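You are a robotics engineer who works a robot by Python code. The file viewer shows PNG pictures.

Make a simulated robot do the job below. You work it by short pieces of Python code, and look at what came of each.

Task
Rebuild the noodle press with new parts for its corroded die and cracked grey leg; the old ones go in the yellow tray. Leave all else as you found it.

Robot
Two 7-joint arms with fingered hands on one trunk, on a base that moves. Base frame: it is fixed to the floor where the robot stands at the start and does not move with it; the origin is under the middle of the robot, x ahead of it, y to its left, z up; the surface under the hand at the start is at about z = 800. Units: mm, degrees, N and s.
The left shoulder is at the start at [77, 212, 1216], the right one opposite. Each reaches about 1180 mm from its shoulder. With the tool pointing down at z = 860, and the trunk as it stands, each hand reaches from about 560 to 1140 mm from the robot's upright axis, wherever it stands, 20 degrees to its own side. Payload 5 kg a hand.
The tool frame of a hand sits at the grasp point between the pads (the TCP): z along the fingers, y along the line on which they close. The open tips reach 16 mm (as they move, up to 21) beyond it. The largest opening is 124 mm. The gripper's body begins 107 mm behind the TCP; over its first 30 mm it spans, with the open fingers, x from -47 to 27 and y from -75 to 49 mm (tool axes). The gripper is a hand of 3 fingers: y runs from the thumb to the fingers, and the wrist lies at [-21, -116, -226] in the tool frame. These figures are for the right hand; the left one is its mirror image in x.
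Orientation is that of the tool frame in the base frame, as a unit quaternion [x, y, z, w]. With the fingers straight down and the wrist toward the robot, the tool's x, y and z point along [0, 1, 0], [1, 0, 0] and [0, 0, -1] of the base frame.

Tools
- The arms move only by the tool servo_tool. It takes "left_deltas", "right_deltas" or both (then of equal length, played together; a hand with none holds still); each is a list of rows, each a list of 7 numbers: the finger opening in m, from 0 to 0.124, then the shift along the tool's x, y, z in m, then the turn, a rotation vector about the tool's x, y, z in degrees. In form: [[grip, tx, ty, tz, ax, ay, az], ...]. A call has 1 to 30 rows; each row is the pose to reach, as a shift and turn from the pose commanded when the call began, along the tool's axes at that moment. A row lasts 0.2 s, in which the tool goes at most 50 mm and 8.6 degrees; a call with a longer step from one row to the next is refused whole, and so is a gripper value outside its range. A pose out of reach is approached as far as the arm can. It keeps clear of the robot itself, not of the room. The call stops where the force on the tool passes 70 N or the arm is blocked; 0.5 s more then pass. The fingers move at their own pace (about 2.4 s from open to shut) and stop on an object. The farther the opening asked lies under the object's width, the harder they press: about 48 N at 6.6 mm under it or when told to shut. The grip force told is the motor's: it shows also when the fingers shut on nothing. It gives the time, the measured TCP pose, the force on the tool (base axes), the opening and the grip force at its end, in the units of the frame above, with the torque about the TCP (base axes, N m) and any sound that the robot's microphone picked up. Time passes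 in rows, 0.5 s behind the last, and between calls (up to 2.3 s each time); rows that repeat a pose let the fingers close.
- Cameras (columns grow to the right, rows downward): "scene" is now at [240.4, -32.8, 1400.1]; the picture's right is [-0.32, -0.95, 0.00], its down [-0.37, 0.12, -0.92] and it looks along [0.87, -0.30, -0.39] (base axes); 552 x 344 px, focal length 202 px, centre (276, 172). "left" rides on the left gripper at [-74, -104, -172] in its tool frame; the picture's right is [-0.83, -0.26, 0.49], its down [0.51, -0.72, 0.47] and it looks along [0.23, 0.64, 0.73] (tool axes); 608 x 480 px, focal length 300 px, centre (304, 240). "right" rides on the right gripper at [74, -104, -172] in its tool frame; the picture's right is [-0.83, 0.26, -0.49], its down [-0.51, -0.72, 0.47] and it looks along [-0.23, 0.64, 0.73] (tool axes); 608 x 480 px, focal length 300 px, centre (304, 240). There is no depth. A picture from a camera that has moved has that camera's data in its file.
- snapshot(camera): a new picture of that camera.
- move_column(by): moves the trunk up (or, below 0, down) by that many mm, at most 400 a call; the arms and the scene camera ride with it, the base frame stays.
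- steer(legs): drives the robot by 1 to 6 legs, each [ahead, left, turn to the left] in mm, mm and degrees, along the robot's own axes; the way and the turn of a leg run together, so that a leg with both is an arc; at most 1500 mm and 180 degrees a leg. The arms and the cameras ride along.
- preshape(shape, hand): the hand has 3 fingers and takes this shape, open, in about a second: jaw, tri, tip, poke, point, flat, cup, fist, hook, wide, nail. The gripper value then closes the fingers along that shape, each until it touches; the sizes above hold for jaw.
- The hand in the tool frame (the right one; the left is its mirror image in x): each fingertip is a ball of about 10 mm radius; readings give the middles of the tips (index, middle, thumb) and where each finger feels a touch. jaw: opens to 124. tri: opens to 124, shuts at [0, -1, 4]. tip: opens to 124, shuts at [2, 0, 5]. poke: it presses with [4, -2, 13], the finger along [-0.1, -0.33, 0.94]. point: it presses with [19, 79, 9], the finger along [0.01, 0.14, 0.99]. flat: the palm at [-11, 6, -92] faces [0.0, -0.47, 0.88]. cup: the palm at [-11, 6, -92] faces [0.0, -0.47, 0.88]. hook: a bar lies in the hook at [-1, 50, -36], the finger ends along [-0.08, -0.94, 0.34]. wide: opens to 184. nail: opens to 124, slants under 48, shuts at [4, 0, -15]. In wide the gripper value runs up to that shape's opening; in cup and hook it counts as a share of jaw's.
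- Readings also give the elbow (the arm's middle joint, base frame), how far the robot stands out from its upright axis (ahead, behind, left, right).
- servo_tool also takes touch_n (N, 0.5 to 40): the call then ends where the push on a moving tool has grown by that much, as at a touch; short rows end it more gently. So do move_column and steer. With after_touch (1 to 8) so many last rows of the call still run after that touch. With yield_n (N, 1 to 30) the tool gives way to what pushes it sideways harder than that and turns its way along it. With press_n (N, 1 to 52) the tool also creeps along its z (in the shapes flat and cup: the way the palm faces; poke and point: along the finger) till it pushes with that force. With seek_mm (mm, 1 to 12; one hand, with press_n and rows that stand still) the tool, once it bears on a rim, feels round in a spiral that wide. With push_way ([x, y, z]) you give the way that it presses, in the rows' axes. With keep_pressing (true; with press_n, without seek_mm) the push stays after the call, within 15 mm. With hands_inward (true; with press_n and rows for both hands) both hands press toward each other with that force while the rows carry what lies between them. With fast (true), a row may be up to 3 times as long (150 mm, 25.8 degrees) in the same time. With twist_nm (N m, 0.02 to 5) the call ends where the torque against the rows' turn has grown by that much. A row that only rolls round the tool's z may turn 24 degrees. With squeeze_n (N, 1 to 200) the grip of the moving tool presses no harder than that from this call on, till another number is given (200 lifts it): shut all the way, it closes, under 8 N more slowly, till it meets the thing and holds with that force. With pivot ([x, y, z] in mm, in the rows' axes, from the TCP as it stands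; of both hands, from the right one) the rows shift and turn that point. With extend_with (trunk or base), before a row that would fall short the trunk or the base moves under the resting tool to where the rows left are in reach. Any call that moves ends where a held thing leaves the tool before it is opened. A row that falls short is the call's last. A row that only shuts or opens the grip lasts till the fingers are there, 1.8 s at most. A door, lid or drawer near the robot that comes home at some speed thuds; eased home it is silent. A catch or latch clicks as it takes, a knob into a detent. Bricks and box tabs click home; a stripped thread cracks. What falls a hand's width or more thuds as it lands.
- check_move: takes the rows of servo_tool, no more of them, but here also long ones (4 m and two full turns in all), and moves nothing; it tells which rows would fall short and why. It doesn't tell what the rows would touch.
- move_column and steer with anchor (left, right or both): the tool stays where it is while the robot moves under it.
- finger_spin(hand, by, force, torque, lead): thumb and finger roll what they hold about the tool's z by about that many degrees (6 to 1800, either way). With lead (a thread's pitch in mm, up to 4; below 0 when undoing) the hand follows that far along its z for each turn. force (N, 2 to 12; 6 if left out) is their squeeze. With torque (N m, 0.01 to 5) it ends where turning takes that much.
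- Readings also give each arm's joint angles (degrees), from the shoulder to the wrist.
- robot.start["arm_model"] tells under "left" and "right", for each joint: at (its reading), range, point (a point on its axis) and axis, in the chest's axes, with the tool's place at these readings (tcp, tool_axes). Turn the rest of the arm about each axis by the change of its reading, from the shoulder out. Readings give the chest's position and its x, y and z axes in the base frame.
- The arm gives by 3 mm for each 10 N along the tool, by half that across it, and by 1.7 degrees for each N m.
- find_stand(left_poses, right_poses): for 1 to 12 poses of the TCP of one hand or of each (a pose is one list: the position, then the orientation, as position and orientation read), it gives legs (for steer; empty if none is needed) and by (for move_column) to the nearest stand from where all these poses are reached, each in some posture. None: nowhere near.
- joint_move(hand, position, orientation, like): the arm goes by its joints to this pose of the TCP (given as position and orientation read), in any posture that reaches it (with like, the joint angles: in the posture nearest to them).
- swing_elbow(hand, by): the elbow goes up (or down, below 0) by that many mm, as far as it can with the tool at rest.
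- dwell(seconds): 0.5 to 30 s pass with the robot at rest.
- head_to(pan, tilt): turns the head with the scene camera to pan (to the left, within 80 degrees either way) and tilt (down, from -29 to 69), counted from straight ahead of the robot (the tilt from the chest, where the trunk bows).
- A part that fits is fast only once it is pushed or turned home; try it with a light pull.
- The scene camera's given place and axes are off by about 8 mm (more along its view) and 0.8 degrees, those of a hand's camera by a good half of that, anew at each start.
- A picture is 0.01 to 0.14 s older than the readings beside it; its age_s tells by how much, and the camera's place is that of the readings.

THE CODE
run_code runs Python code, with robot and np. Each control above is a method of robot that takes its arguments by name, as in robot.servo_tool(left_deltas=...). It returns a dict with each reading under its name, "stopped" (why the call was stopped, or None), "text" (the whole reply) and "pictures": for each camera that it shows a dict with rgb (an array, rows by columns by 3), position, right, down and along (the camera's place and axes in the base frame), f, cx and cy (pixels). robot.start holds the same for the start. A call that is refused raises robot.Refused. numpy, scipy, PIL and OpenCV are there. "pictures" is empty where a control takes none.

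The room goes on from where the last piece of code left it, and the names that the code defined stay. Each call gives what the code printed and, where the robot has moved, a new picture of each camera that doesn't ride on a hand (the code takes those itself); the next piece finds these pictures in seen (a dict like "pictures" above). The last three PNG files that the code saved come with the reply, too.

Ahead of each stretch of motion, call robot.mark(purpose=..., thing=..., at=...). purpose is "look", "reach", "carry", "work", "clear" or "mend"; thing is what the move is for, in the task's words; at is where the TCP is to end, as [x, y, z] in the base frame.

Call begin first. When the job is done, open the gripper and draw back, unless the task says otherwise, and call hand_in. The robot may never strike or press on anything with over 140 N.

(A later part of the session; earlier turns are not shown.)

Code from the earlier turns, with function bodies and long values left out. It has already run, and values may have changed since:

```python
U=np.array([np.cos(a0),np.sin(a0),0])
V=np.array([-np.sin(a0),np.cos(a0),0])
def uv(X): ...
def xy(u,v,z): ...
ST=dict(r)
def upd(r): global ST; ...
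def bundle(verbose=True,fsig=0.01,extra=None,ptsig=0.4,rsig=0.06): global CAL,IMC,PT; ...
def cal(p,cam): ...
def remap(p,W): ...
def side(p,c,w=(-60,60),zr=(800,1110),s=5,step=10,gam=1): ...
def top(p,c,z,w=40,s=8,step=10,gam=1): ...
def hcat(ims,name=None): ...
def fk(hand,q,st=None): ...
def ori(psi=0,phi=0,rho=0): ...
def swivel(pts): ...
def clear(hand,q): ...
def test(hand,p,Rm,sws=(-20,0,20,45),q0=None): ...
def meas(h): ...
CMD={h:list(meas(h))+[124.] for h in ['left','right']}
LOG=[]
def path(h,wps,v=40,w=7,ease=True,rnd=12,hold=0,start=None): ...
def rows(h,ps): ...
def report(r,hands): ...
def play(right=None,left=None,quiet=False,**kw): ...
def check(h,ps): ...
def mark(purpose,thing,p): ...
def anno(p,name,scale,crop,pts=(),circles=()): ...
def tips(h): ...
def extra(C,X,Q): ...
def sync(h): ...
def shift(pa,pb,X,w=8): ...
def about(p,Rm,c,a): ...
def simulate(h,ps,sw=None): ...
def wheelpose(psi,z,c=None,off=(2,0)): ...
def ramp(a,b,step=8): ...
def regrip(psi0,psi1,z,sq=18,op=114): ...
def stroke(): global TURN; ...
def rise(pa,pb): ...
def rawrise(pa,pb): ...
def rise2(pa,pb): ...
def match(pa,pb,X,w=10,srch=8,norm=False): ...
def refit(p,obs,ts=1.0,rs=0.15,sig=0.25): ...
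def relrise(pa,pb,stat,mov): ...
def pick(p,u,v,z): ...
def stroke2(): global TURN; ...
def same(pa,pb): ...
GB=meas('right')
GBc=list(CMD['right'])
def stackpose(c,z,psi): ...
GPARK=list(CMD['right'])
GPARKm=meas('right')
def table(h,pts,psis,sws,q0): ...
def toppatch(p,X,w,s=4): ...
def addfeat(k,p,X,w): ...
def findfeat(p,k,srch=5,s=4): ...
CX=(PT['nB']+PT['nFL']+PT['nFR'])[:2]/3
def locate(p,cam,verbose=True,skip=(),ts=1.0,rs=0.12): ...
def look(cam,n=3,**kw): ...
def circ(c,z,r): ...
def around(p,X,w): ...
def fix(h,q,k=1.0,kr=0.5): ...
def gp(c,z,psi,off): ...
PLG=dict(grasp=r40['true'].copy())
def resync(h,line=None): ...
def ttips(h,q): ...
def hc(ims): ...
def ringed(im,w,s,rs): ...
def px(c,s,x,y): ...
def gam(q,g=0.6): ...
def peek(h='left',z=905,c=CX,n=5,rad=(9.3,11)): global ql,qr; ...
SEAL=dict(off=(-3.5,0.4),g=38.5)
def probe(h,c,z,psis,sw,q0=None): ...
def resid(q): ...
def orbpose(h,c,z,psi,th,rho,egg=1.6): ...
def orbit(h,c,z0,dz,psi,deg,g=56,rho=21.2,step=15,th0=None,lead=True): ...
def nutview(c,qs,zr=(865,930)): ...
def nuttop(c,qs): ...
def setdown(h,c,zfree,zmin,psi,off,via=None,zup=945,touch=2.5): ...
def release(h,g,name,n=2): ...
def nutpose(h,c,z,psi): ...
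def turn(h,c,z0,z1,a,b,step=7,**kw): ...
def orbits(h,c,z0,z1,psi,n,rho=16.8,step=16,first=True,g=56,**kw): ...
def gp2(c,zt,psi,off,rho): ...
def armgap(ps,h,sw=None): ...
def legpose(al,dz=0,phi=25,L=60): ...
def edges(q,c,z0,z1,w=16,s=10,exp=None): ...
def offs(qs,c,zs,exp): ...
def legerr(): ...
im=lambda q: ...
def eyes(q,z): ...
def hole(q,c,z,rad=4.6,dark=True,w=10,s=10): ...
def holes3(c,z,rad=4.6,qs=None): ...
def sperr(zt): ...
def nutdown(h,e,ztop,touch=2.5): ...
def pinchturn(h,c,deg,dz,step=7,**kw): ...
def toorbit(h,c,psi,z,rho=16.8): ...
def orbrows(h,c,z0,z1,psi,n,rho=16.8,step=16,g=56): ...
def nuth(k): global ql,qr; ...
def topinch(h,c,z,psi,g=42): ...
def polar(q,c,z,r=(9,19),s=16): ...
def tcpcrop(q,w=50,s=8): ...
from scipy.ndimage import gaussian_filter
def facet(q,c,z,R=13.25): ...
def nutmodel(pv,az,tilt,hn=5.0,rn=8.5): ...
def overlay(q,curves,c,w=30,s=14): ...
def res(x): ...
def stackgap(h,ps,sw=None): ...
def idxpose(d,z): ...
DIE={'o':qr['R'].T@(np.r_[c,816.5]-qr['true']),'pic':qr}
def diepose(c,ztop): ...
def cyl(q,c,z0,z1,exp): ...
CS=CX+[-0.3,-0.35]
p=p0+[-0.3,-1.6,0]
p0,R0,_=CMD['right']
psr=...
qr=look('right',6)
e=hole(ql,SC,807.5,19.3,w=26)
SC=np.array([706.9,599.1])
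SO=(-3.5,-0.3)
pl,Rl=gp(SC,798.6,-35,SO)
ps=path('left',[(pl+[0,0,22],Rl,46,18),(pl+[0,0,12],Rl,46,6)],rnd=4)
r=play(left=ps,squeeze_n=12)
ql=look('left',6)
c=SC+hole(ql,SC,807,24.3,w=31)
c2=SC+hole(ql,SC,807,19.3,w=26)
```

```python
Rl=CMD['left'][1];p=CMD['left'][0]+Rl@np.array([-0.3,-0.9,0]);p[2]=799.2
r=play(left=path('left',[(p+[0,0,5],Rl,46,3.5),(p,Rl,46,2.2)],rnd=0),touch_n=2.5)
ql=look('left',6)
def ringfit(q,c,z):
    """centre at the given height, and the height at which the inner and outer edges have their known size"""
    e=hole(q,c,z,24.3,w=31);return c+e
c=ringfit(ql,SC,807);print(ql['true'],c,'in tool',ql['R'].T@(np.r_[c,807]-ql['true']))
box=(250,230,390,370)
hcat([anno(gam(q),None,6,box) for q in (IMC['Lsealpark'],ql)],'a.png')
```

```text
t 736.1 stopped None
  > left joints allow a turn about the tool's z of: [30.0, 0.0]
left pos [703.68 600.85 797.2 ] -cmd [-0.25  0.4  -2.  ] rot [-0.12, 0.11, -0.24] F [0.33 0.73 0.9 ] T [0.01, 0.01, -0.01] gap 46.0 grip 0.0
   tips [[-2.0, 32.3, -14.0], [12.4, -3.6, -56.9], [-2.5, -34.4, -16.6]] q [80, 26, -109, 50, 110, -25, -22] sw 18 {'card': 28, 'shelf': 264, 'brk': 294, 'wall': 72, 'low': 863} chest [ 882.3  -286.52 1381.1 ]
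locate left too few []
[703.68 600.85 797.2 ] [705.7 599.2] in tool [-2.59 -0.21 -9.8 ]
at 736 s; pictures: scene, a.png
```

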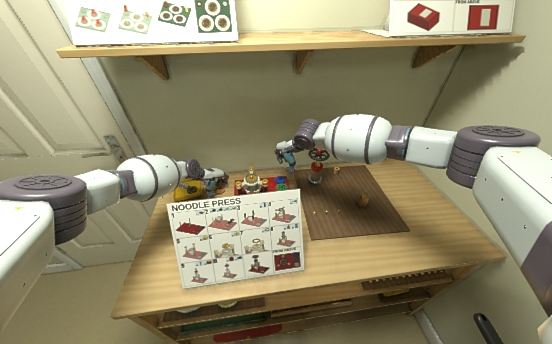

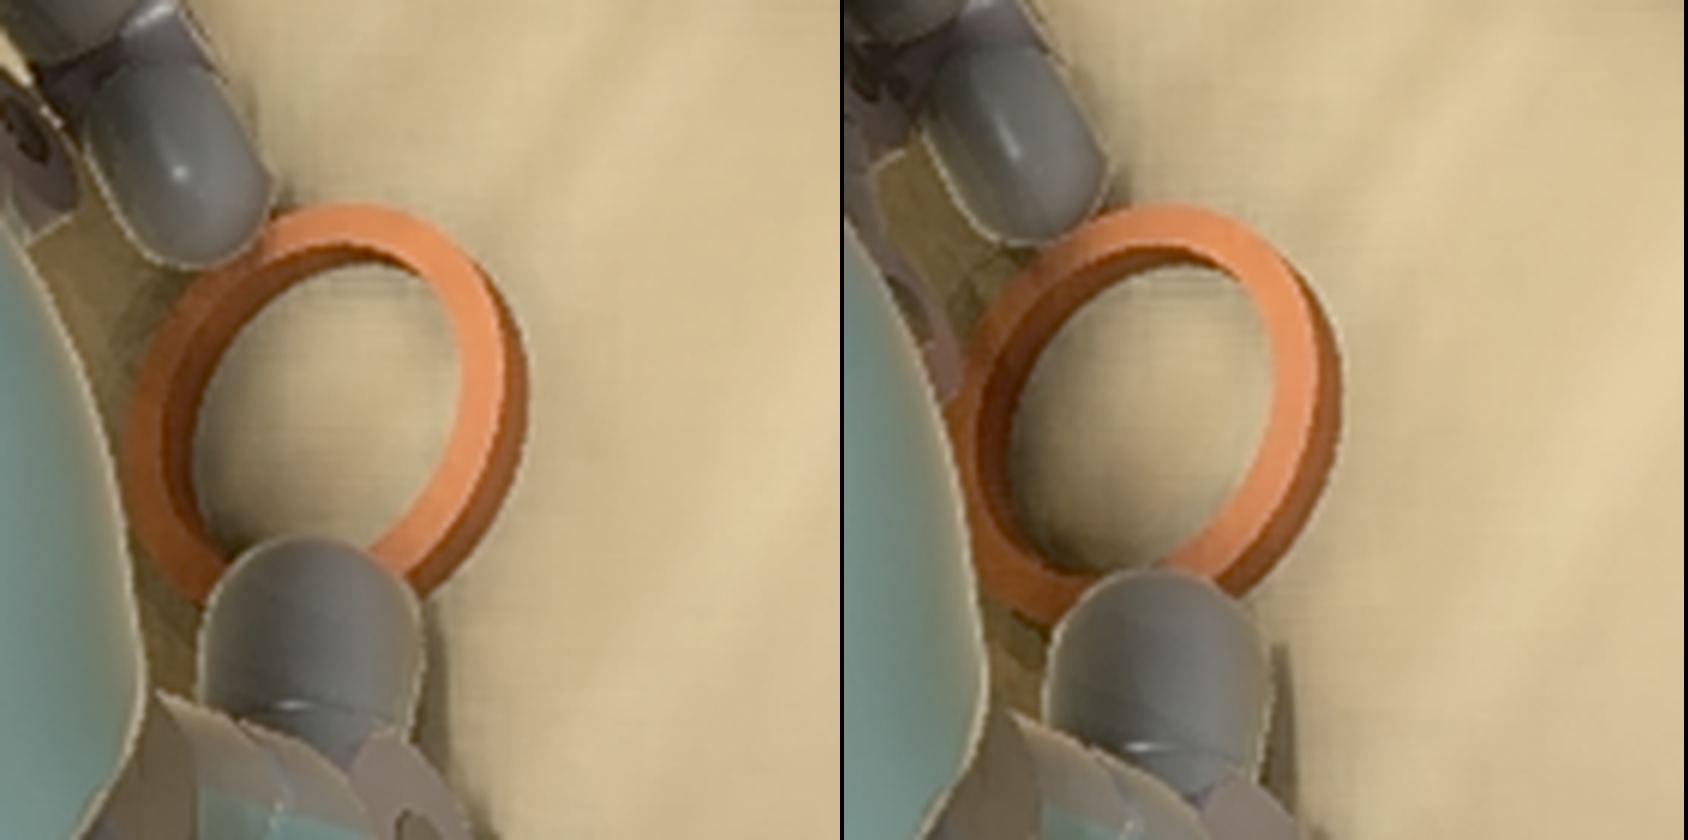

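```python
def ring3(q,c,z,rads=(19.3,24.3)):
    """centre and height of the ring's top face from one view: the height at which the radii fit best"""
    from scipy.ndimage import map_coordinates
    best=[]
    for zz in np.arange(z-5,z+5.1,1.):
        w=32;s=8;a=np.arange(-w,w,1/s)+.5/s;im=remap(q,xy(c[0],c[1],zz)+a[None,:,None]*U-a[:,None,None]*V).astype(np.float32)
        g=np.sqrt(sum(gaussian_filter(im[...,k],3,order=o)**2 for k in range(3) for o in ((1,0),(0,1))));t=np.linspace(0,2*np.pi,120,endpoint=False)
        from scipy.optimize import minimize
        f=lambda d:-sum(np.sqrt(map_coordinates(g,[(w-d[1]-r*np.sin(t))*s-.5,(w+d[0]+r*np.cos(t))*s-.5],order=1)).mean() for r in rads)
        e=hole(q,c,zz,rads[1],w=32,s=8) if not best else best[-1][2];m=minimize(f,e,method='Nelder-Mead',options=dict(xatol=.02,fatol=1e-4,initial_simplex=e+np.array([[0,0],[.5,0],[0,.5]])));best.append((-m.fun,zz,m.x))
    return best
for q in (IMC['Lsealpark'],ql):
    b=ring3(q,SC,807);print(q['true'],[(round(v,2),z) for v,z,e in b]);v,z,e=max(b,key=lambda t:t[0]);print(q['R'].T@(np.r_[SC+e,z]-q['true']),[np.round(q['R'].T@(np.r_[SC+e,z]-q['true']),1).tolist() for v,z,e in b[3:8]])
```

```text
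[701.84 604.08 799.1 ] [(np.float64(3.73), np.float64(802.0)), (np.float64(3.69), np.float64(803.0)), (np.float64(3.61), np.float64(804.0)), (np.float64(3.53), np.float64(805.0)), (np.float64(3.45), np.float64(806.0)), (np.float64(3.38), np.float64(807.0)), (np.float64(3.31), np.float64(808.0)), (np.float64(3.24), np.float64(809.0)), (np.float64(3.17), np.float64(810.0)), (np.float64(3.15), np.float64(811.0)), (np.float64(3.07), np.float64(812.0))]
[-7.83 -2.41 -2.94] [[-8.7, -4.5, -5.9], [-8.9, -5.2, -6.9], [-9.1, -5.8, -7.9], [-9.4, -6.5, -9.0], [-9.6, -7.1, -10.0]]
[703.68 600.85 797.2 ] [(np.float64(3.86), np.float64(802.0)), (np.float64(3.89), np.float64(803.0)), (np.float64(3.89), np.float64(804.0)), (np.float64(3.88), np.float64(805.0)), (np.float64(3.86), np.float64(806.0)), (np.float64(3.79), np.float64(807.0)), (np.float64(3.69), np.float64(808.0)), (np.float64(3.56), np.float64(809.0)), (np.float64(3.5), np.float64(810.0)), (np.float64(3.45), np.float64(811.0)), (np.float64(3.35), np.float64(812.0))]
[-3.66 -2.72 -6.79] [[-3.9, -3.4, -7.8], [-4.2, -4.1, -8.8], [-4.6, -4.8, -9.8], [-5.0, -5.6, -10.8], [-5.1, -6.2, -11.8]]
at 736 s; pictures: none, as the robot has not moved
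```

```python
Rl=CMD['left'][1];p=CMD['left'][0]+Rl@np.array([1.0,0,0])+[0,0,0.8]
r=play(left=[(p,Rl,44),(p,Rl,25),(p,Rl,25)],squeeze_n=6)
qS=look('left',5)
assert ST['left_touch'][0] is not None and ST['left_touch'][2] is not None and 35<ST['left_finger_gap']<43
c=ringfit(qS,SC,807);SEAL['o']=qS['R'].T@(np.r_[c,807]-qS['true']);print(SEAL['o'])
mark('carry','seal of the noodle press',gp(CX,905,-35,SEAL['o'][:2])[0])
r=play(left=path('left',[(p+[0,0,14],Rl,25,6)],rnd=0))
ql=look('left',5)
hcat([anno(gam(q),None,6,box) for q in (qS,ql)],'a.png')
```

```text
t 737.6 stopped None
  > left_mean force: [-0.13, 0.04, 1.82]
  > left_touch: [[-3.5, 24.4, -7.7], -, [-7.3, -24.9, -5.5]]
  > right_mean force: [0.43, -0.02, 0.12]
  > left joints allow a turn about the tool's z of: [30.0, 0.0]
left pos [702.21 602.37 799.1 ] -cmd [-0.91  1.36 -0.9 ] rot [-0.0, 0.11, -0.24] F [-0.33  0.63  2.8 ] T [0.05, -0.02, -0.02] gap 39.8 grip 6.4
   tips [[-4.1, 29.1, -13.7], [13.5, -4.7, -66.1], [-3.1, -32.0, -16.7]] q [80, 26, -108, 50, 110, -25, -22] sw 18 {'card': 28, 'shelf': 264, 'brk': 295, 'wall': 73, 'low': 863} chest [ 882.32 -286.88 1381.2 ]
locate left too few []
[-4.86  0.53 -7.91]
t 738.8 stopped None
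  > left_touch: [[-2.0, 24.0, -6.6], -, [-6.9, -24.3, -5.6]]
  > left joints allow a turn about the tool's z of: [30.0, 0.0]
left pos [702.42 602.77 814.2 ] -cmd [-0.7   1.75  0.2 ] rot [-0.0, 0.23, -0.24] F [ 0.12 -0.16  0.2 ] T [-0.01, -0.02, 0.0] gap 39.2 grip 5.9
   tips [[-3.6, 29.9, -13.6], [13.5, -3.1, -71.5], [-3.5, -31.3, -16.1]] q [82, 27, -109, 52, 108, -25, -20] sw 18 {'card': 38, 'shelf': 252, 'brk': 283, 'wall': 72, 'low': 878} chest [ 882.25 -286.44 1381.1 ]
locate left too few ['lgV']
at 739 s; pictures: scene, a.png
```

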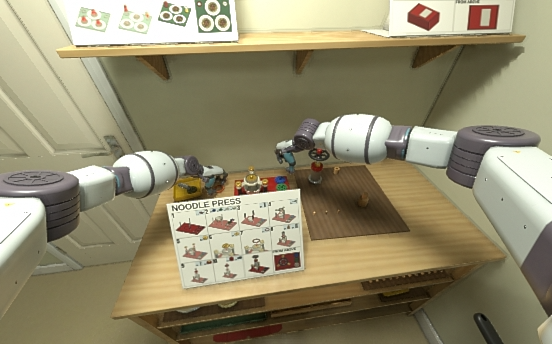

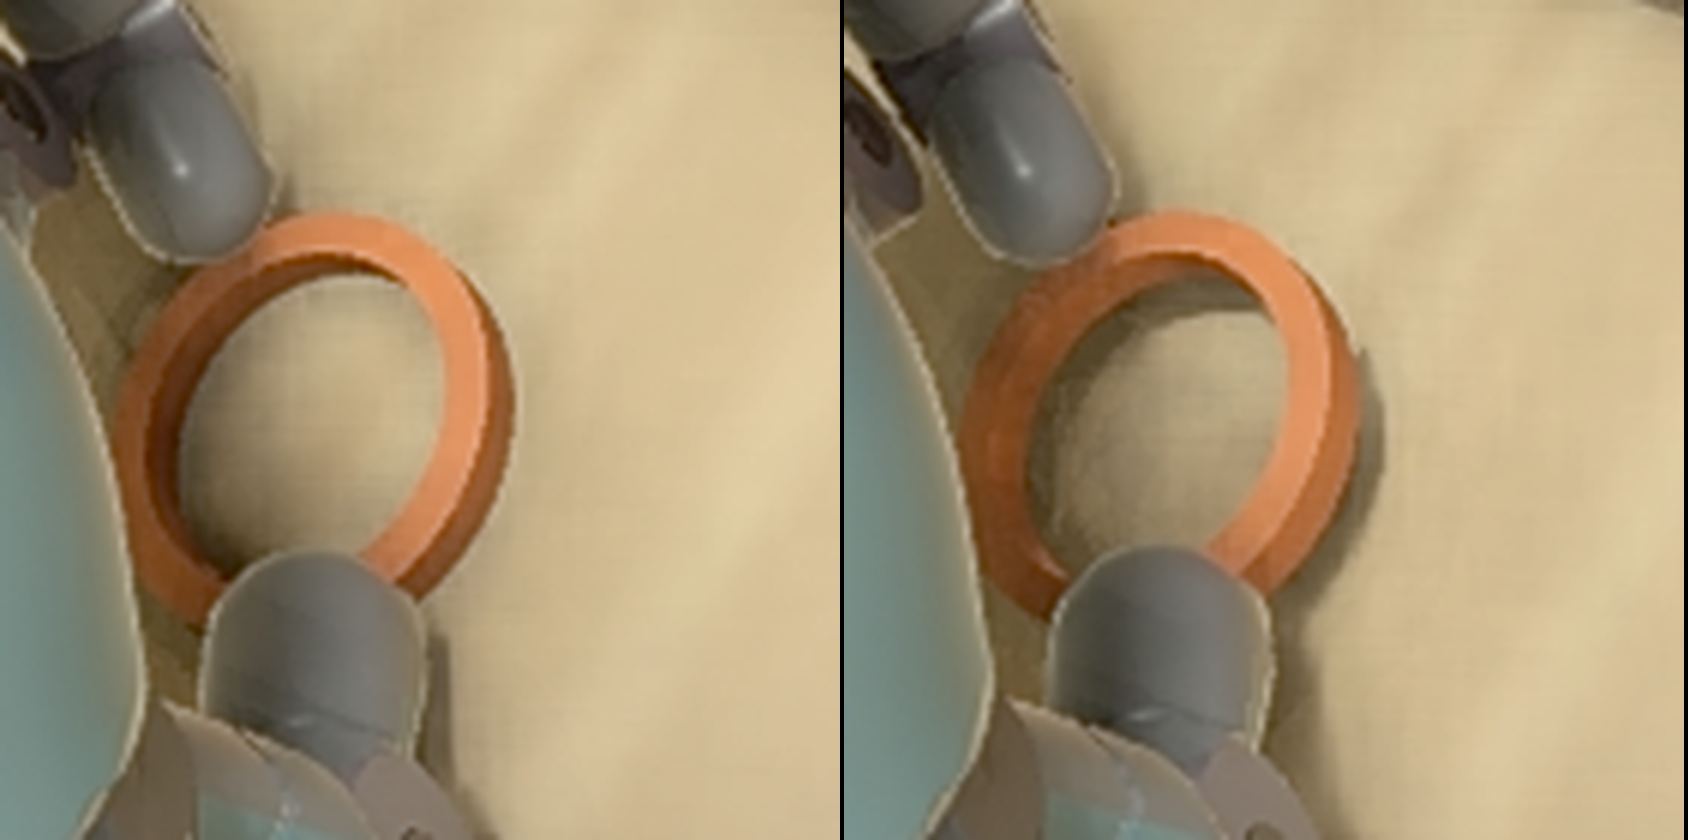

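```python
p0,Rl,_=CMD['left'];p1,_=gp(CS,905,-35,SEAL['o'][:2])
ps=path('left',[((p0[0]+5,p0[1],880),Rl,25,24),((765,590,938),Rl,25,30),((p1[0]-12,p1[1]+3,940),Rl,25,28),((p1[0],p1[1],928),Rl,25,12),(p1,Rl,25,8)],rnd=7)
simulate('left',ps);g=armgap(ps,'left');assert g>15
print(np.array([p[0] for p in ps]).round())
mark('carry','seal of the noodle press',p1)
r=play(left=ps)
peek('left',908,CX)
zt=ql['true']+ql['R']@SEAL['o'];print(zt)
for q in (ql,qr): print('seat',hole(q,CX,902.5,29.7,w=36),'seal',hole(q,CX,zt[2],24.3,w=31),hole(q,CX,zt[2],19.3,w=26))
hcat([side(q,CX,w=(-40,40),zr=(865,945),s=10,step=5,gam=.8) for q in (ql,qr)],'b.png')
```

```text
left n 15 worst {'card': 44, 'shelf': 159, 'brk': 193, 'wall': 73, 'low': 887} ikerr 0.0 qend [  91.   22. -113.   69.   79.  -29.   23.]
gap to other arm 83
[[704. 601. 823.]
 [705. 601. 843.]
 [707. 601. 867.]
 [717. 599. 889.]
 [737. 595. 910.]
 [758. 591. 930.]
 [782. 586. 938.]
 [809. 580. 939.]
 [836. 574. 940.]
 [858. 569. 938.]
 [868. 567. 931.]
 [871. 566. 923.]
 [871. 566. 915.]
 [871. 566. 908.]
 [871. 566. 905.]]
t 742.2 stopped None
  > left_touch: [[-2.5, 23.7, -6.2], -, [-6.2, -24.0, -5.7]]
  > left joints allow a turn about the tool's z of: [0.0, 0.0]
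left pos [870.37 567.69 903.5 ] -cmd [-0.21  1.84 -1.5 ] rot [-0.0, 0.23, -0.24] F [-0.82  0.28 -0.4 ] T [0.06, -0.0, 0.01] gap 39.2 grip 6.2
   tips [[-3.6, 29.9, -13.6], [13.5, -3.1, -71.5], [-3.5, -31.3, -16.1]] q [96, 20, -122, 69, 86, -24, 23] sw 28 {'card': 93, 'shelf': 166, 'brk': 210, 'wall': 106, 'low': 969} chest [ 882.28 -286.66 1381.3 ]
locate left 7 res 0.09 tcp corr [-0.69 -0.32  0.22] rot [-0.05, -0.02, -0.02]
locate right 7 res 0.12 tcp corr [ 0.46 -0.56 -0.58] rot [-0.03, -0.03, -0.06]
true [869.68 567.36 903.72] cmd [870.59 565.85 905.  ] tips [889.93 589.71 917.24] [854.55 539.78 919.88] mid [872.24 564.74 918.56]
touch [[-2.5, 23.7, -6.2], None, [-6.2, -24.0, -5.7]] [array([885.4, 585.3, 909.9]), None, array([860.9, 544.2, 909.5])]
[873.99 564.99 911.61]
seat [0.5 3.8] seal [-1.   0.3] [-1.1  0.5]
seat [-4.   1.9] seal [-1.   0.2] [-1.3  0.3]
at 742 s; pictures: scene, a.png, b.png
```

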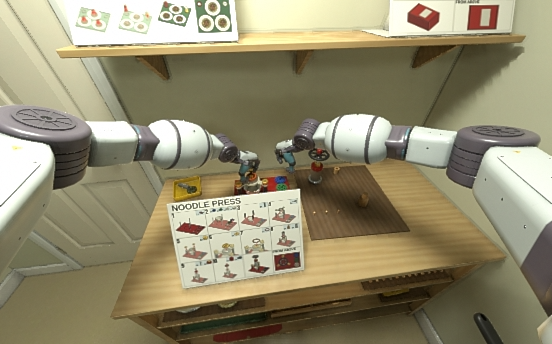

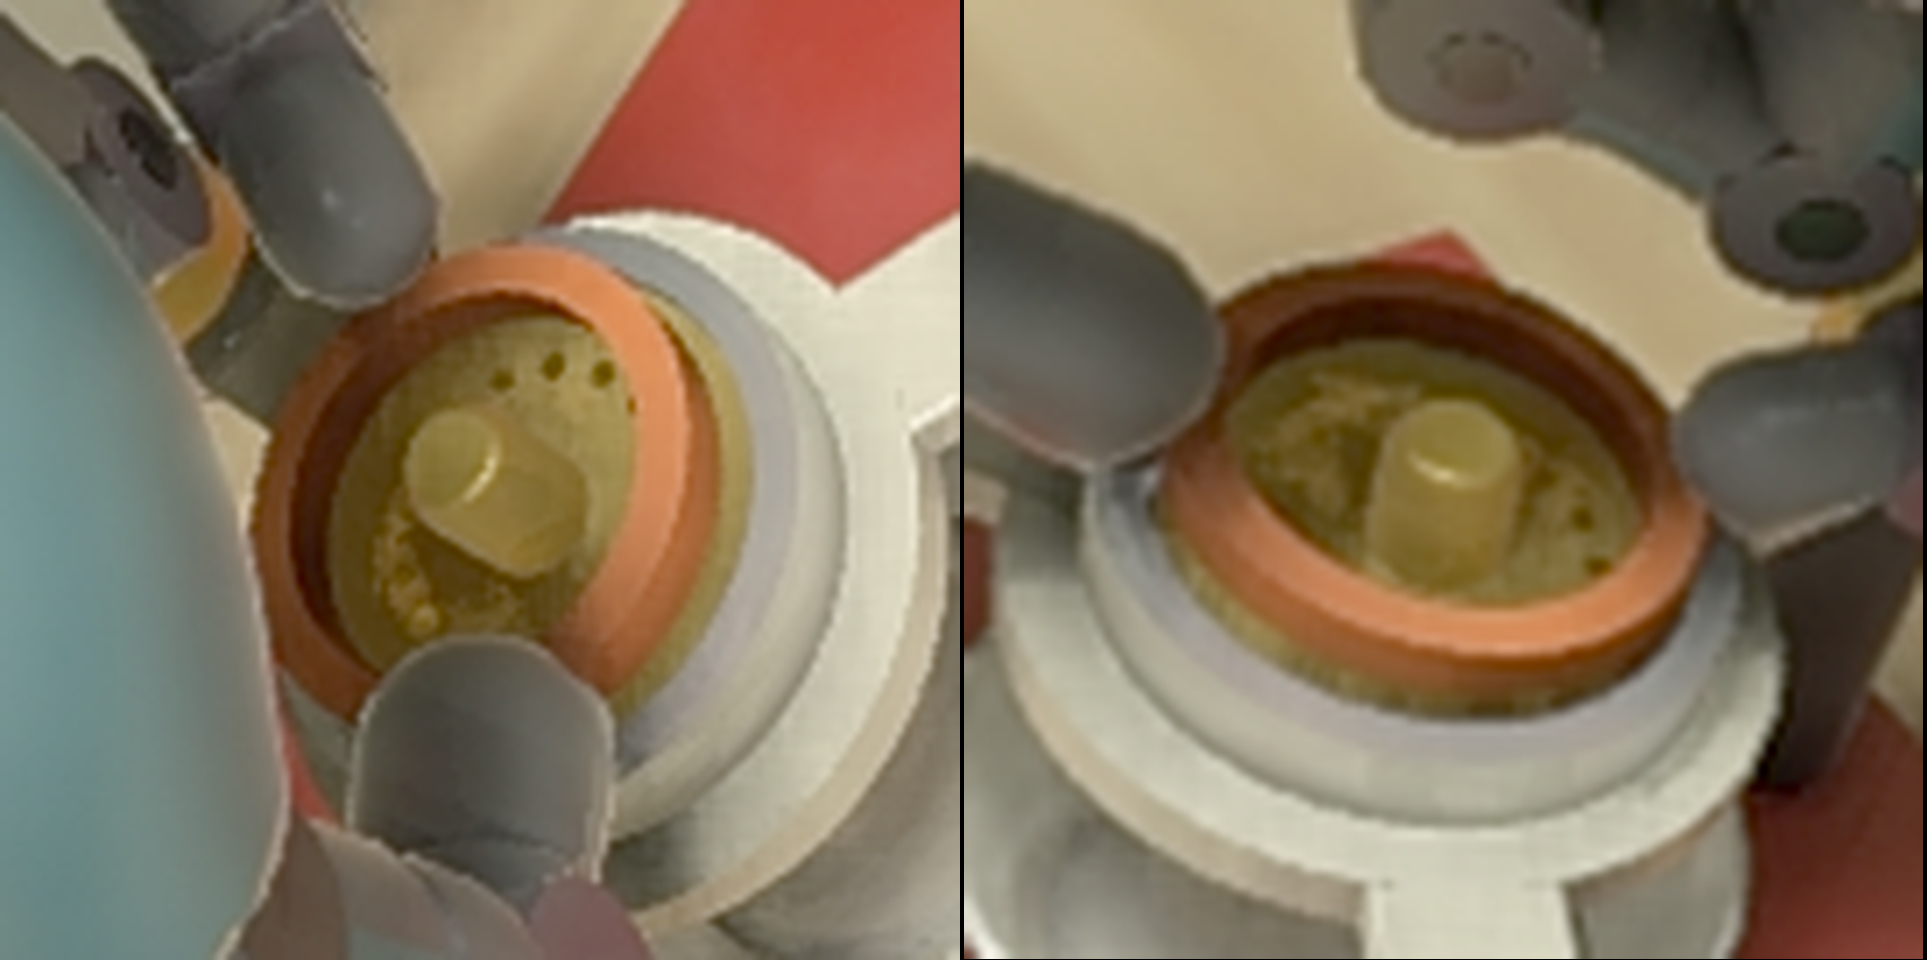

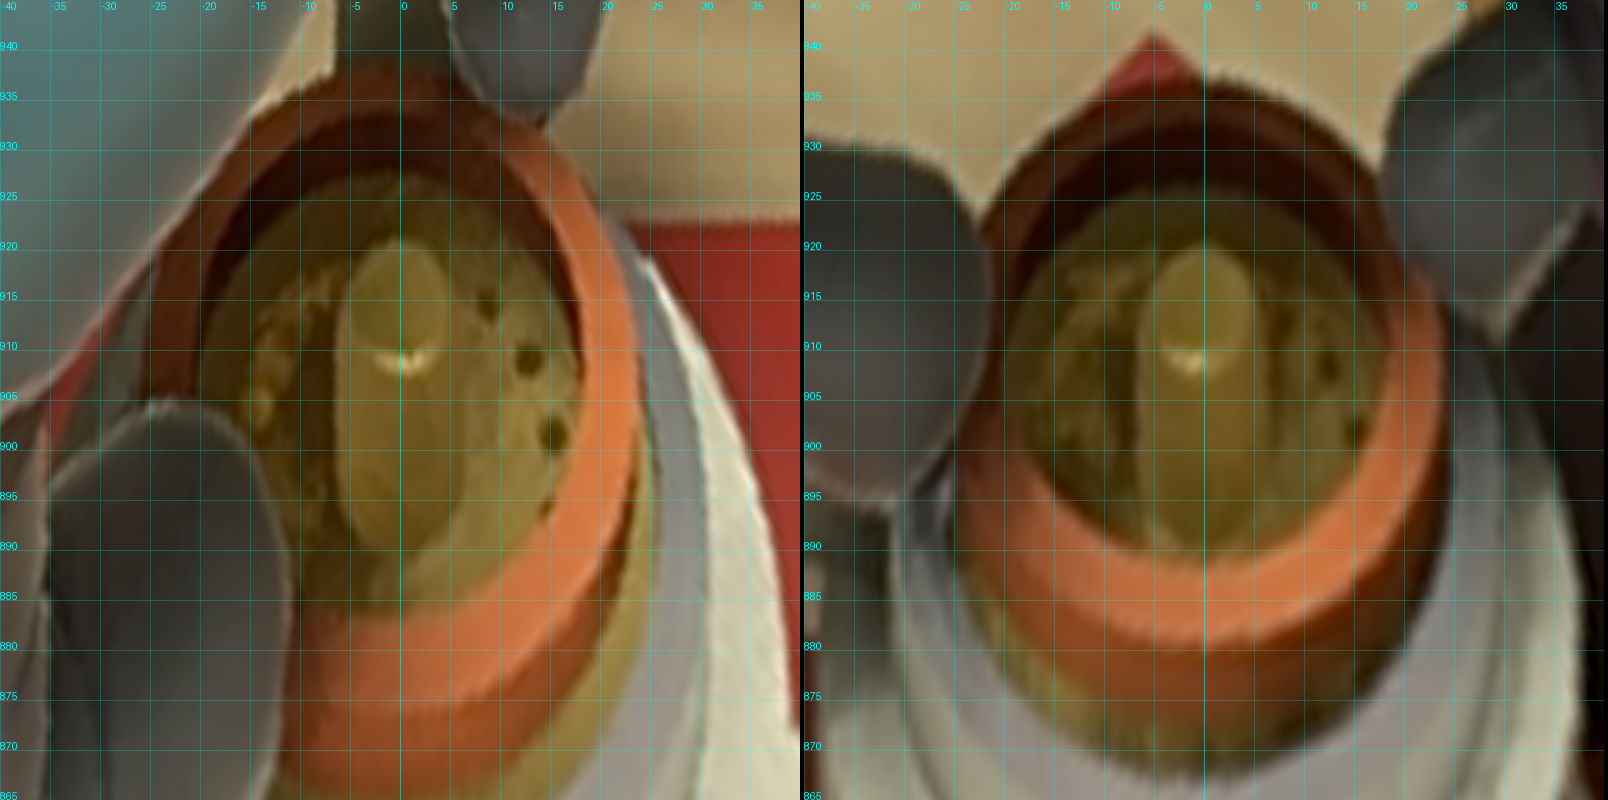

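```python
p0,Rl,_=CMD['left'];p=p0+[0.8,-0.55,0]
r=play(left=path('left',[(p-[0,0,.8],Rl,25,.9),(p-[0,0,8],Rl,25,1.2)],ease=False,rnd=0),touch_n=2)
if r['stopped']: resync('left')
peek('left',904,CX)
zt=ql['true']+ql['R']@SEAL['o'];print(zt)
for q in (ql,qr): print('seal',hole(q,CX,905.3,24.3,w=31),hole(q,CX,905.3,19.3,w=26))
hcat([side(q,CX,w=(-40,40),zr=(865,945),s=8,step=5,gam=.8) for q in (ql,qr,IMC['Lseal'])],'b.png')
```

```text
t 744.5 stopped stopped in row 8 (left hand): the force on the tool changed by as much as was asked; the commanded pose now lies on the row's line, as far along as the tool got
  > left_touch: [[-3.2, 24.3, -6.2], -, [-3.6, -23.9, -6.1]]
  > left joints allow a turn about the tool's z of: [0.0, 0.0]
  > stopped in row 8 (left hand): the force on the tool changed by as much as was asked; the commanded pose now lies on the row's line, as far along as the tool got
left pos [871.03 566.43 898.5 ] -cmd [-0.36  1.14  1.5 ] rot [0.0, 0.0, -0.24] F [-0.55  0.59  1.2 ] T [0.0, -0.04, -0.02] gap 37.5 grip 6.4
   tips [[-4.4, 27.9, -13.7], [13.5, -3.1, -71.5], [-3.0, -29.7, -15.6]] q [96, 19, -123, 68, 86, -23, 24] sw 29 {'card': 89, 'shelf': 169, 'brk': 213, 'wall': 107, 'low': 964} chest [ 882.25 -286.44 1381.1 ]
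locate left 7 res 0.10 tcp corr [ 0.04 -0.95  0.14] rot [-0.03, 0.03, -0.03]
locate right 7 res 0.08 tcp corr [ 0.49 -0.5  -0.42] rot [-0.03, -0.02, -0.05]
true [871.07 565.49 898.64] cmd [871.39 565.3  898.5 ] tips [890.76 585.74 912.34] [856.38 539.5  914.24] mid [873.57 562.62 913.29]
touch [[-3.2, 24.3, -6.2], None, [-3.6, -23.9, -6.1]] [array([887.7, 583.5, 904.8]), None, array([860.2, 543.9, 904.7])]
[875.34 563.11 906.55]
seal [ 0.6 -2. ] [ 0.7 -1.9]
seal [ 0.8 -2. ] [ 0.5 -1.9]
at 745 s; pictures: scene, a.png, b.png
```

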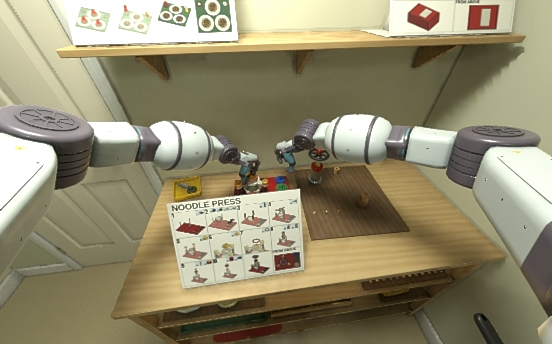

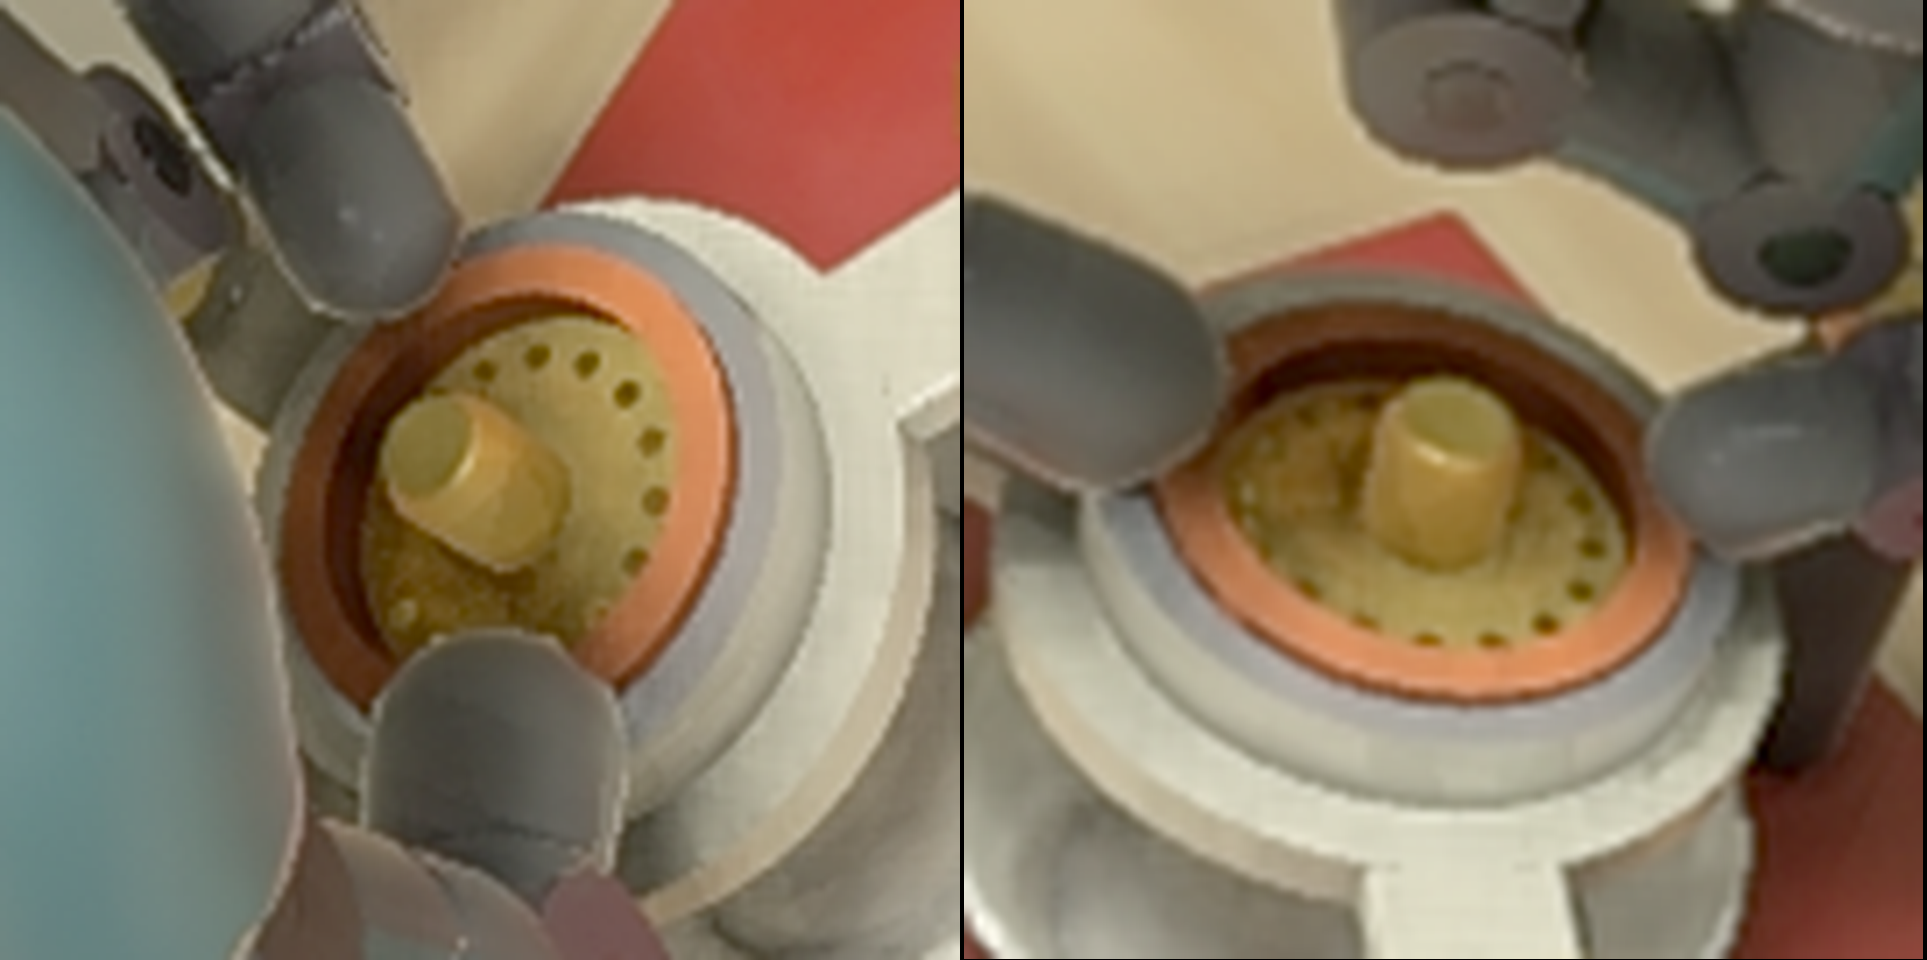

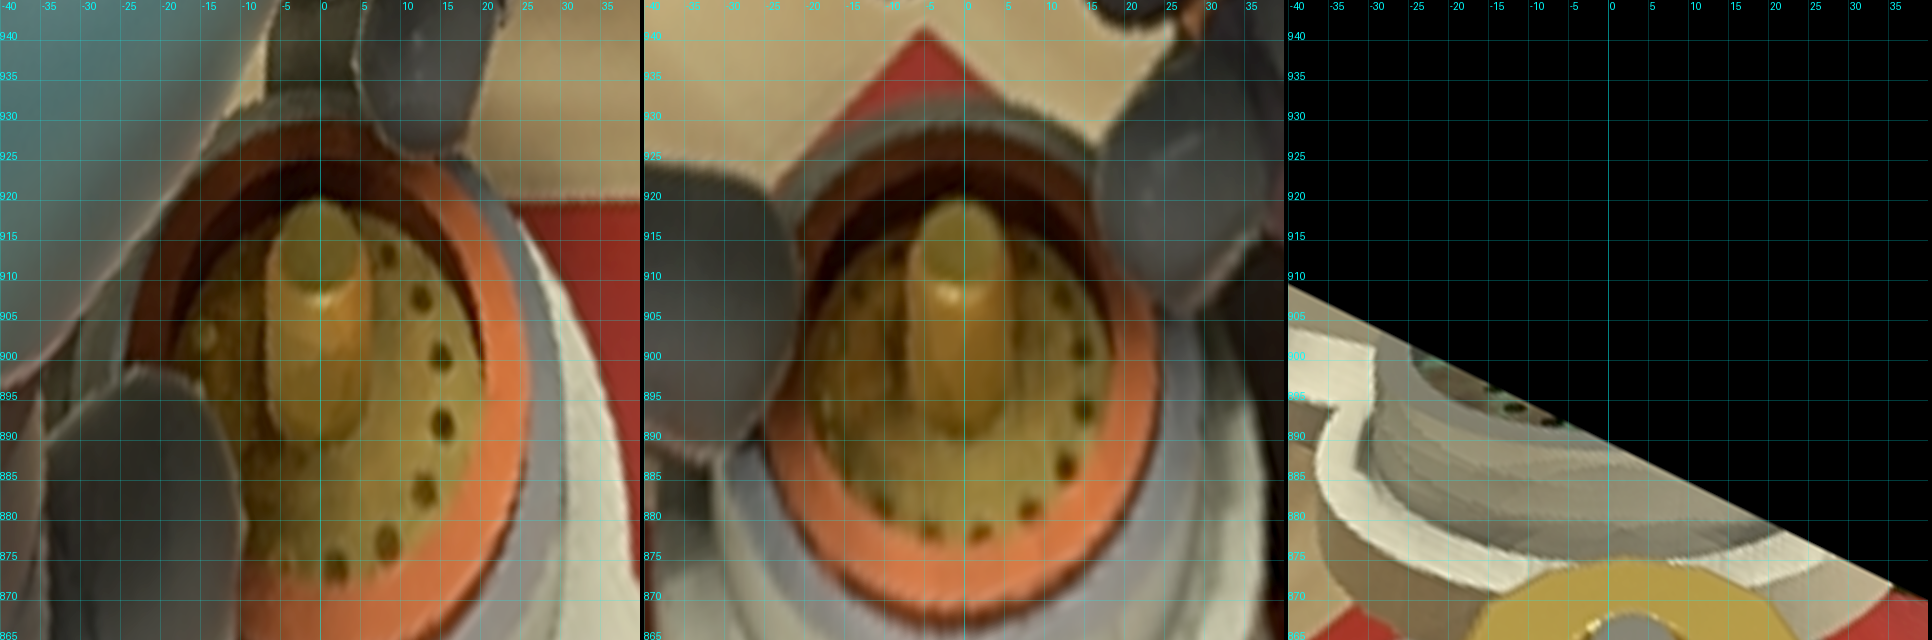

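```python
p0,R0,_=CMD['left']
mark('clear','seal of the noodle press',(715,545,985))
r=play(left=[(p0,R0,46)],quiet=True)
ps=path('left',[((p0[0],p0[1],935),R0,46,12),((800,555,965),R0,46,28),((715,545,985),R0,46,28)],rnd=8);simulate('left',ps)
r=play(left=ps)
peek('left',904,CX)
print(holes3(CX,905.3,19.3) if False else '',[ (hole(q,CX,905.,24.3,w=31),hole(q,CX,905.,19.3,w=26)) for q in (ql,qr)],offs([ql,qr],CX,[(907,910),(907,910)],6.2))
print(PLG,GPARK,GPARKm,GBc,GB)
for l in LOG:
    s=l[5]
    if l[0]=='right' and s['right_shape']=='jaw' and l[1]<215:
        Rm=l[2][1];print(round(l[1],1),'cmd',np.round(l[2][0],1).tolist(),'g',round(l[2][2]),'m',np.round(l[3][0],1).tolist(),'psi %.0f'%np.degrees(np.arctan2(-Rm[0,1],Rm[1,1])),'phi %.0f'%np.degrees(np.arccos(-Rm[2,2])),'gap',s['right_finger_gap'],s['right_grasp_force'],'sw %.0f'%swivel(fk('right',s['right_joint angles'])[0]),clear('right',s['right_joint angles'])['card'],np.round(s['right_joint angles']).astype(int).tolist(),'F',np.round(uv(s['right_wrist_force']),1).tolist(),(l[4] or '')[:40])
```

```text
03] gap 44.5 grip 0.0
   tips [[-4.7, 32.3, -14.2], [12.6, -4.6, -56.7], [-1.6, -34.0, -16.0]] q [102, 37, -121, 80, 95, -27, 8] sw 25 {'card': 124, 'shelf': 136, 'brk': 179, 'wall': 128, 'low': 1051} chest [ 882.56 -286.71 1381.5 ]
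locate left 4 res 0.10 tcp corr [0.57 0.23 0.55] rot [0.11, 0.01, 0.01]
locate right 7 res 0.11 tcp corr [ 0.51 -0.59 -0.56] rot [-0.04, -0.02, -0.06]
true [713.99 546.2  985.45] cmd [715. 545. 985.] tips [736.52 569.87 999.56] [ 695.75  517.51 1001.52] mid [ 716.14  543.69 1000.54]
touch [[-3.2, 24.3, -6.2], None, [-3.6, -23.9, -6.1]] [array([730.7, 564.2, 991.6]), None, array([703.2, 524.6, 991.6])]
[(np.float64(-1.25), np.float64(9.8)), (np.float64(1.1), np.float64(9.9))]
 [(array([ 0.3, -1.9]), array([ 0.8, -1.7])), (array([ 0.2, -2. ]), array([-0.1, -1.8]))] [-0.    1.69]
{'grasp': array([872.01, 563.11, 975.93]), 'park': array([1371.23,  409.33,  869.5 ]), 'R': array([[-1.  ,  0.09,  0.  ],
       [ 0.09,  1.  ,  0.  ],
       [ 0.  ,  0.  , -1.  ]]), 'pic': {'position': array([1227.7, -501.9, 1041.7]), 'right': array([ 0.8 , -0.34,  0.49]), 'down': array([-0.09, -0.88, -0.47]), 'along': array([ 0.59,  0.33, -0.73]), 'f': 299.8, 'cx': 304.0, 'cy': 240.0, 'age_s': 0.044, 'rgb': array([[[156,  39,  40],
        [155,  39,  40],
        [152,  37,  38],
        ...,
        [112, 106,  76],
        [111, 105,  76],
        [110, 105,  75]],

       [[156,  39,  40],
        [154,  38,  39],
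        [152,  36,  37],
        ...,
        [110, 105,  76],
        [111, 105,  76],
        [110, 104,  75]],

       [[157,  40,  41],
        [155,  39,  39],
        [154,  37,  38],
        ...,
        [111, 106,  76],
        [110, 105,  75],
        [110, 105,  75]],

       ...,

       [[159, 144, 123],
        [159, 144, 122],
        [159, 144, 122],
        ...,
        [157, 154, 120],
        [157, 155, 121],
        [158, 155, 121]],

       [[161, 146, 124],
        [159, 144, 123],
        [159, 144, 122],
        ...,
        [158, 154, 121],
        [158, 155, 121],
        [158, 155, 120]],

       [[161, 146, 123],
        [160, 144, 123],
        [160, 144, 122],
        ...,
        [158, 155, 121],
        [159, 155, 121],
        [159, 155, 121]]], shape=(480, 608, 3), dtype=uint8)}} [array([1206.77,  599.66,  857.4 ]), array([[-0.47,  0.45, -0.76],
       [ 0.24,  0.89,  0.39],
       [ 0.85,  0.  , -0.53]]), 0] (array([1207.13,  597.88,  857.7 ]), array([[-0.48,  0.45, -0.76],
       [ 0.24,  0.89,  0.38],
       [ 0.85,  0.  , -0.53]])) [array([877.5 , 564.42, 949.1 ]), array([[-0.53, -0.07, -0.85],
       [-0.04,  1.  , -0.06],
       [ 0.85,  0.  , -0.53]]), 0] (array([879.04, 565.06, 947.5 ]), array([[-0.53, -0.07, -0.85],
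       [-0.04,  1.  , -0.05],
       [ 0.85,  0.  , -0.53]]))
20.4 cmd [960.4, 563.2, 991.8] g 84 m [960.4, 563.2, 991.8] psi 0 phi 58 gap 82.2 0.1 sw -38 119 [49, 32, -41, 76, -96, 38, -152] F [1.0, 0.3, 1.5] 
22.1 cmd [878.5, 563.8, 942.0] g 68 m [880.5, 564.5, 943.7] psi 0 phi 58 gap 66.3 0.0 sw -41 45 [48, 25, -44, 72, -102, 33, -149] F [-0.6, 0.2, -0.2] 
23.9 cmd [877.5, 563.8, 942.5] g 0 m [878.2, 564.2, 942.8] psi -0 phi 58 gap 37.3 35.2 sw -41 44 [48, 25, -44, 72, -103, 33, -149] F [0.9, 2.1, 0.3] 
25.6 cmd [877.5, 563.8, 946.5] g 0 m [878.8, 564.0, 945.8] psi -0 phi 58 gap 35.6 34.8 sw -41 43 [49, 25, -44, 73, -104, 33, -147] F [1.4, -0.4, -10.3] stopped in row 6 (right hand): the force
27.3 cmd [877.5, 563.8, 957.5] g 0 m [875.9, 565.1, 951.3] psi -0 phi 58 gap 34.1 35.0 sw -41 42 [49, 25, -45, 74, -105, 34, -145] F [1.3, -0.9, -26.6] 
28.3 cmd [877.5, 563.8, 947.5] g 0 m [878.3, 564.7, 949.9] psi -0 phi 58 gap 34.6 35.0 sw -41 43 [49, 25, -44, 73, -103, 33, -148] F [1.9, 2.3, 2.9] 
30.2 cmd [877.5, 564.2, 947.5] g 0 m [876.7, 564.9, 949.8] psi 12 phi 58 gap 34.7 34.5 sw -44 57 [52, 22, -41, 63, -86, 44, -171] F [0.9, 1.5, 4.2] 
34.3 cmd [877.5, 564.7, 949.8] g 70 m [877.1, 564.9, 949.9] psi 12 phi 58 gap 70.8 0.0 sw -44 57 [52, 22, -41, 63, -86, 44, -171] F [-0.5, -0.3, 0.2] 
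82.4 cmd [877.5, 564.7, 949.8] g 0 m [877.4, 566.1, 949.8] psi 12 phi 58 gap 39.9 28.0 sw -44 56 [52, 21, -41, 62, -86, 44, -171] F [-0.0, 1.2, 1.6] 
83.8 cmd [877.5, 564.7, 956.8] g 0 m [876.3, 565.2, 950.6] psi 12 phi 58 gap 39.0 28.7 sw -44 58 [52, 22, -42, 63, -87, 44, -170] F [-2.5, 6.7, -7.2] 
87.1 cmd [877.5, 564.7, 956.8] g 0 m [876.2, 564.9, 950.5] psi 12 phi 58 gap 39.3 27.7 sw -44 57 [52, 22, -42, 63, -87, 44, -170] F [-3.7, 5.7, -7.1] 
88.5 cmd [876.7, 566.1, 953.1] g 0 m [877.0, 566.2, 951.6] psi 12 phi 58 gap 38.8 27.7 sw -43 57 [52, 22, -42, 63, -87, 44, -170] F [2.1, 1.0, -8.9] stopped in row 5 (right hand): the force
91.7 cmd [875.7, 564.4, 952.0] g 70 m [876.9, 563.1, 949.9] psi 12 phi 58 gap 69.0 0.0 sw -43 56 [52, 22, -42, 63, -87, 44, -170] F [-0.4, 0.4, -1.0] 
109.8 cmd [877.5, 564.4, 949.5] g 66 m [878.5, 563.3, 948.3] psi 4 phi 58 gap 65.9 0.1 sw -41 50 [50, 24, -44, 69, -95, 36, -158] F [0.3, -1.1, -0.5] 
114.6 cmd [877.5, 564.4, 949.5] g 0 m [879.7, 564.7, 946.7] psi 4 phi 58 gap 41.0 28.2 sw -41 50 [50, 24, -44, 69, -95, 36, -158] F [-0.5, 3.7, -0.9] 
116.7 cmd [877.5, 564.4, 951.6] g 0 m [878.5, 565.2, 949.6] psi 4 phi 58 gap 39.3 28.2 sw -41 50 [50, 24, -44, 70, -96, 37, -157] F [1.4, -0.5, -6.9] stopped in row 5 (right hand): the force
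119.9 cmd [877.5, 564.4, 949.1] g 70 m [878.9, 565.8, 948.9] psi 4 phi 58 gap 68.8 0.1 sw -41 50 [50, 24, -44, 69, -95, 36, -158] F [-0.5, -0.9, -0.3] 
137.2 cmd [877.5, 564.4, 949.1] g 0 m [879.0, 565.1, 947.5] psi 4 phi 58 gap 40.6 28.1 sw -41 49 [50, 24, -44, 69, -95, 36, -158] F [-0.1, 1.0, -0.2] 
149.3 cmd [877.5, 564.4, 961.1] g 0 m [878.4, 564.6, 961.6] psi 4 phi 58 gap 37.6 28.3 sw -41 50 [50, 25, -44, 71, -96, 36, -155] F [0.3, -0.6, -8.3] 
151.8 cmd [877.5, 564.4, 1011.1] g 0 m [879.6, 565.5, 1010.0] psi 4 phi 58 gap 37.4 28.6 sw -39 62 [53, 27, -45, 75, -99, 38, -148] F [0.8, 0.4, -9.1] 
156.7 cmd [1206.8, 599.7, 880.0] g 0 m [1208.3, 600.5, 878.4] psi -27 phi 58 gap 37.9 27.8 sw -31 248 [41, 39, -36, 65, -97, 20, -148] F [0.0, 1.0, -8.7] 
159.2 cmd [1206.8, 599.7, 857.4] g 0 m [1207.1, 597.9, 857.7] psi -27 phi 58 gap 38.4 28.0 sw -33 245 [40, 37, -35, 63, -92, 20, -155] F [-0.7, 1.3, -3.3] stopped in row 10 (right hand): the forc
165.8 cmd [1042.4, 520.8, 1054.7] g 42 m [1042.1, 520.9, 1056.0] psi 10 phi 0 gap 40.8 0.0 sw -25 171 [68, 39, -58, 94, -134, 73, -143] F [-0.4, 0.7, -0.6] 
170.4 cmd [869.7, 561.1, 981.7] g 36 m [870.0, 561.5, 982.1] psi 10 phi 0 gap 35.5 0.1 sw 21 138 [100, 21, -115, 79, -121, 46, -112] F [0.1, -0.2, 0.0] 
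172.7 cmd [871.9, 562.7, 977.0] g 0 m [872.9, 564.0, 977.8] psi 10 phi 0 gap 12.4 7.1 sw 21 136 [99, 21, -115, 78, -121, 46, -112] F [1.2, 0.6, 1.0] 
code206:12: RuntimeWarning: invalid value encountered in arccos
  Rm=l[2][1];print(round(l[1],1),'cmd',np.round(l[2][0],1).tolist(),'g',round(l[2][2]),'m',np.round(l[3][0],1).tolist(),'psi %.0f'%np.degrees(np.arctan2(-Rm[0,1],Rm[1,1])),'phi %.0f'%np.degrees(np.arccos(-Rm[2,2])),'gap',s['right_finger_gap'],s['right_grasp_force'],'sw %.0f'%swivel(fk('right',s['right_joint angles'])[0]),clear('right',s['right_joint angles'])['card'],np.round(s['right_joint angles']).astype(int).tolist(),'F',np.round(uv(s['right_wrist_force']),1).tolist(),(l[4] or '')[:40])
177.3 cmd [1371.2, 409.3, 876.0] g 0 m [1371.5, 408.3, 878.4] psi -5 phi nan gap 13.5 7.0 sw 24 230 [94, 67, -120, 93, -133, 30, -117] F [0.2, -0.7, -1.4] 
178.6 cmd [1371.2, 409.3, 871.2] g 0 m [1370.1, 407.9, 871.2] psi -5 phi nan gap 14.6 8.7 sw 24 230 [94, 67, -120, 93, -134, 30, -117] F [-0.0, -0.5, -0.7] stopped in row 4 (right hand): the force
179.8 cmd [1371.2, 409.3, 869.5] g 0 m [1371.9, 408.7, 869.5] psi -5 phi nan gap 12.9 9.6 sw 24 230 [93, 67, -120, 93, -134, 30, -117] F [-0.1, -1.2, 1.1] stopped in row 3 (right hand): the force
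184.4 cmd [1048.8, 507.5, 999.7] g 124 m [1049.3, 509.1, 1000.7] psi 10 phi 0 gap 99.0 0.1 sw 17 123 [101, 42, -114, 94, -123, 44, -119] F [1.1, 0.9, 0.1]
at 749 s; pictures: scene, a.png
```

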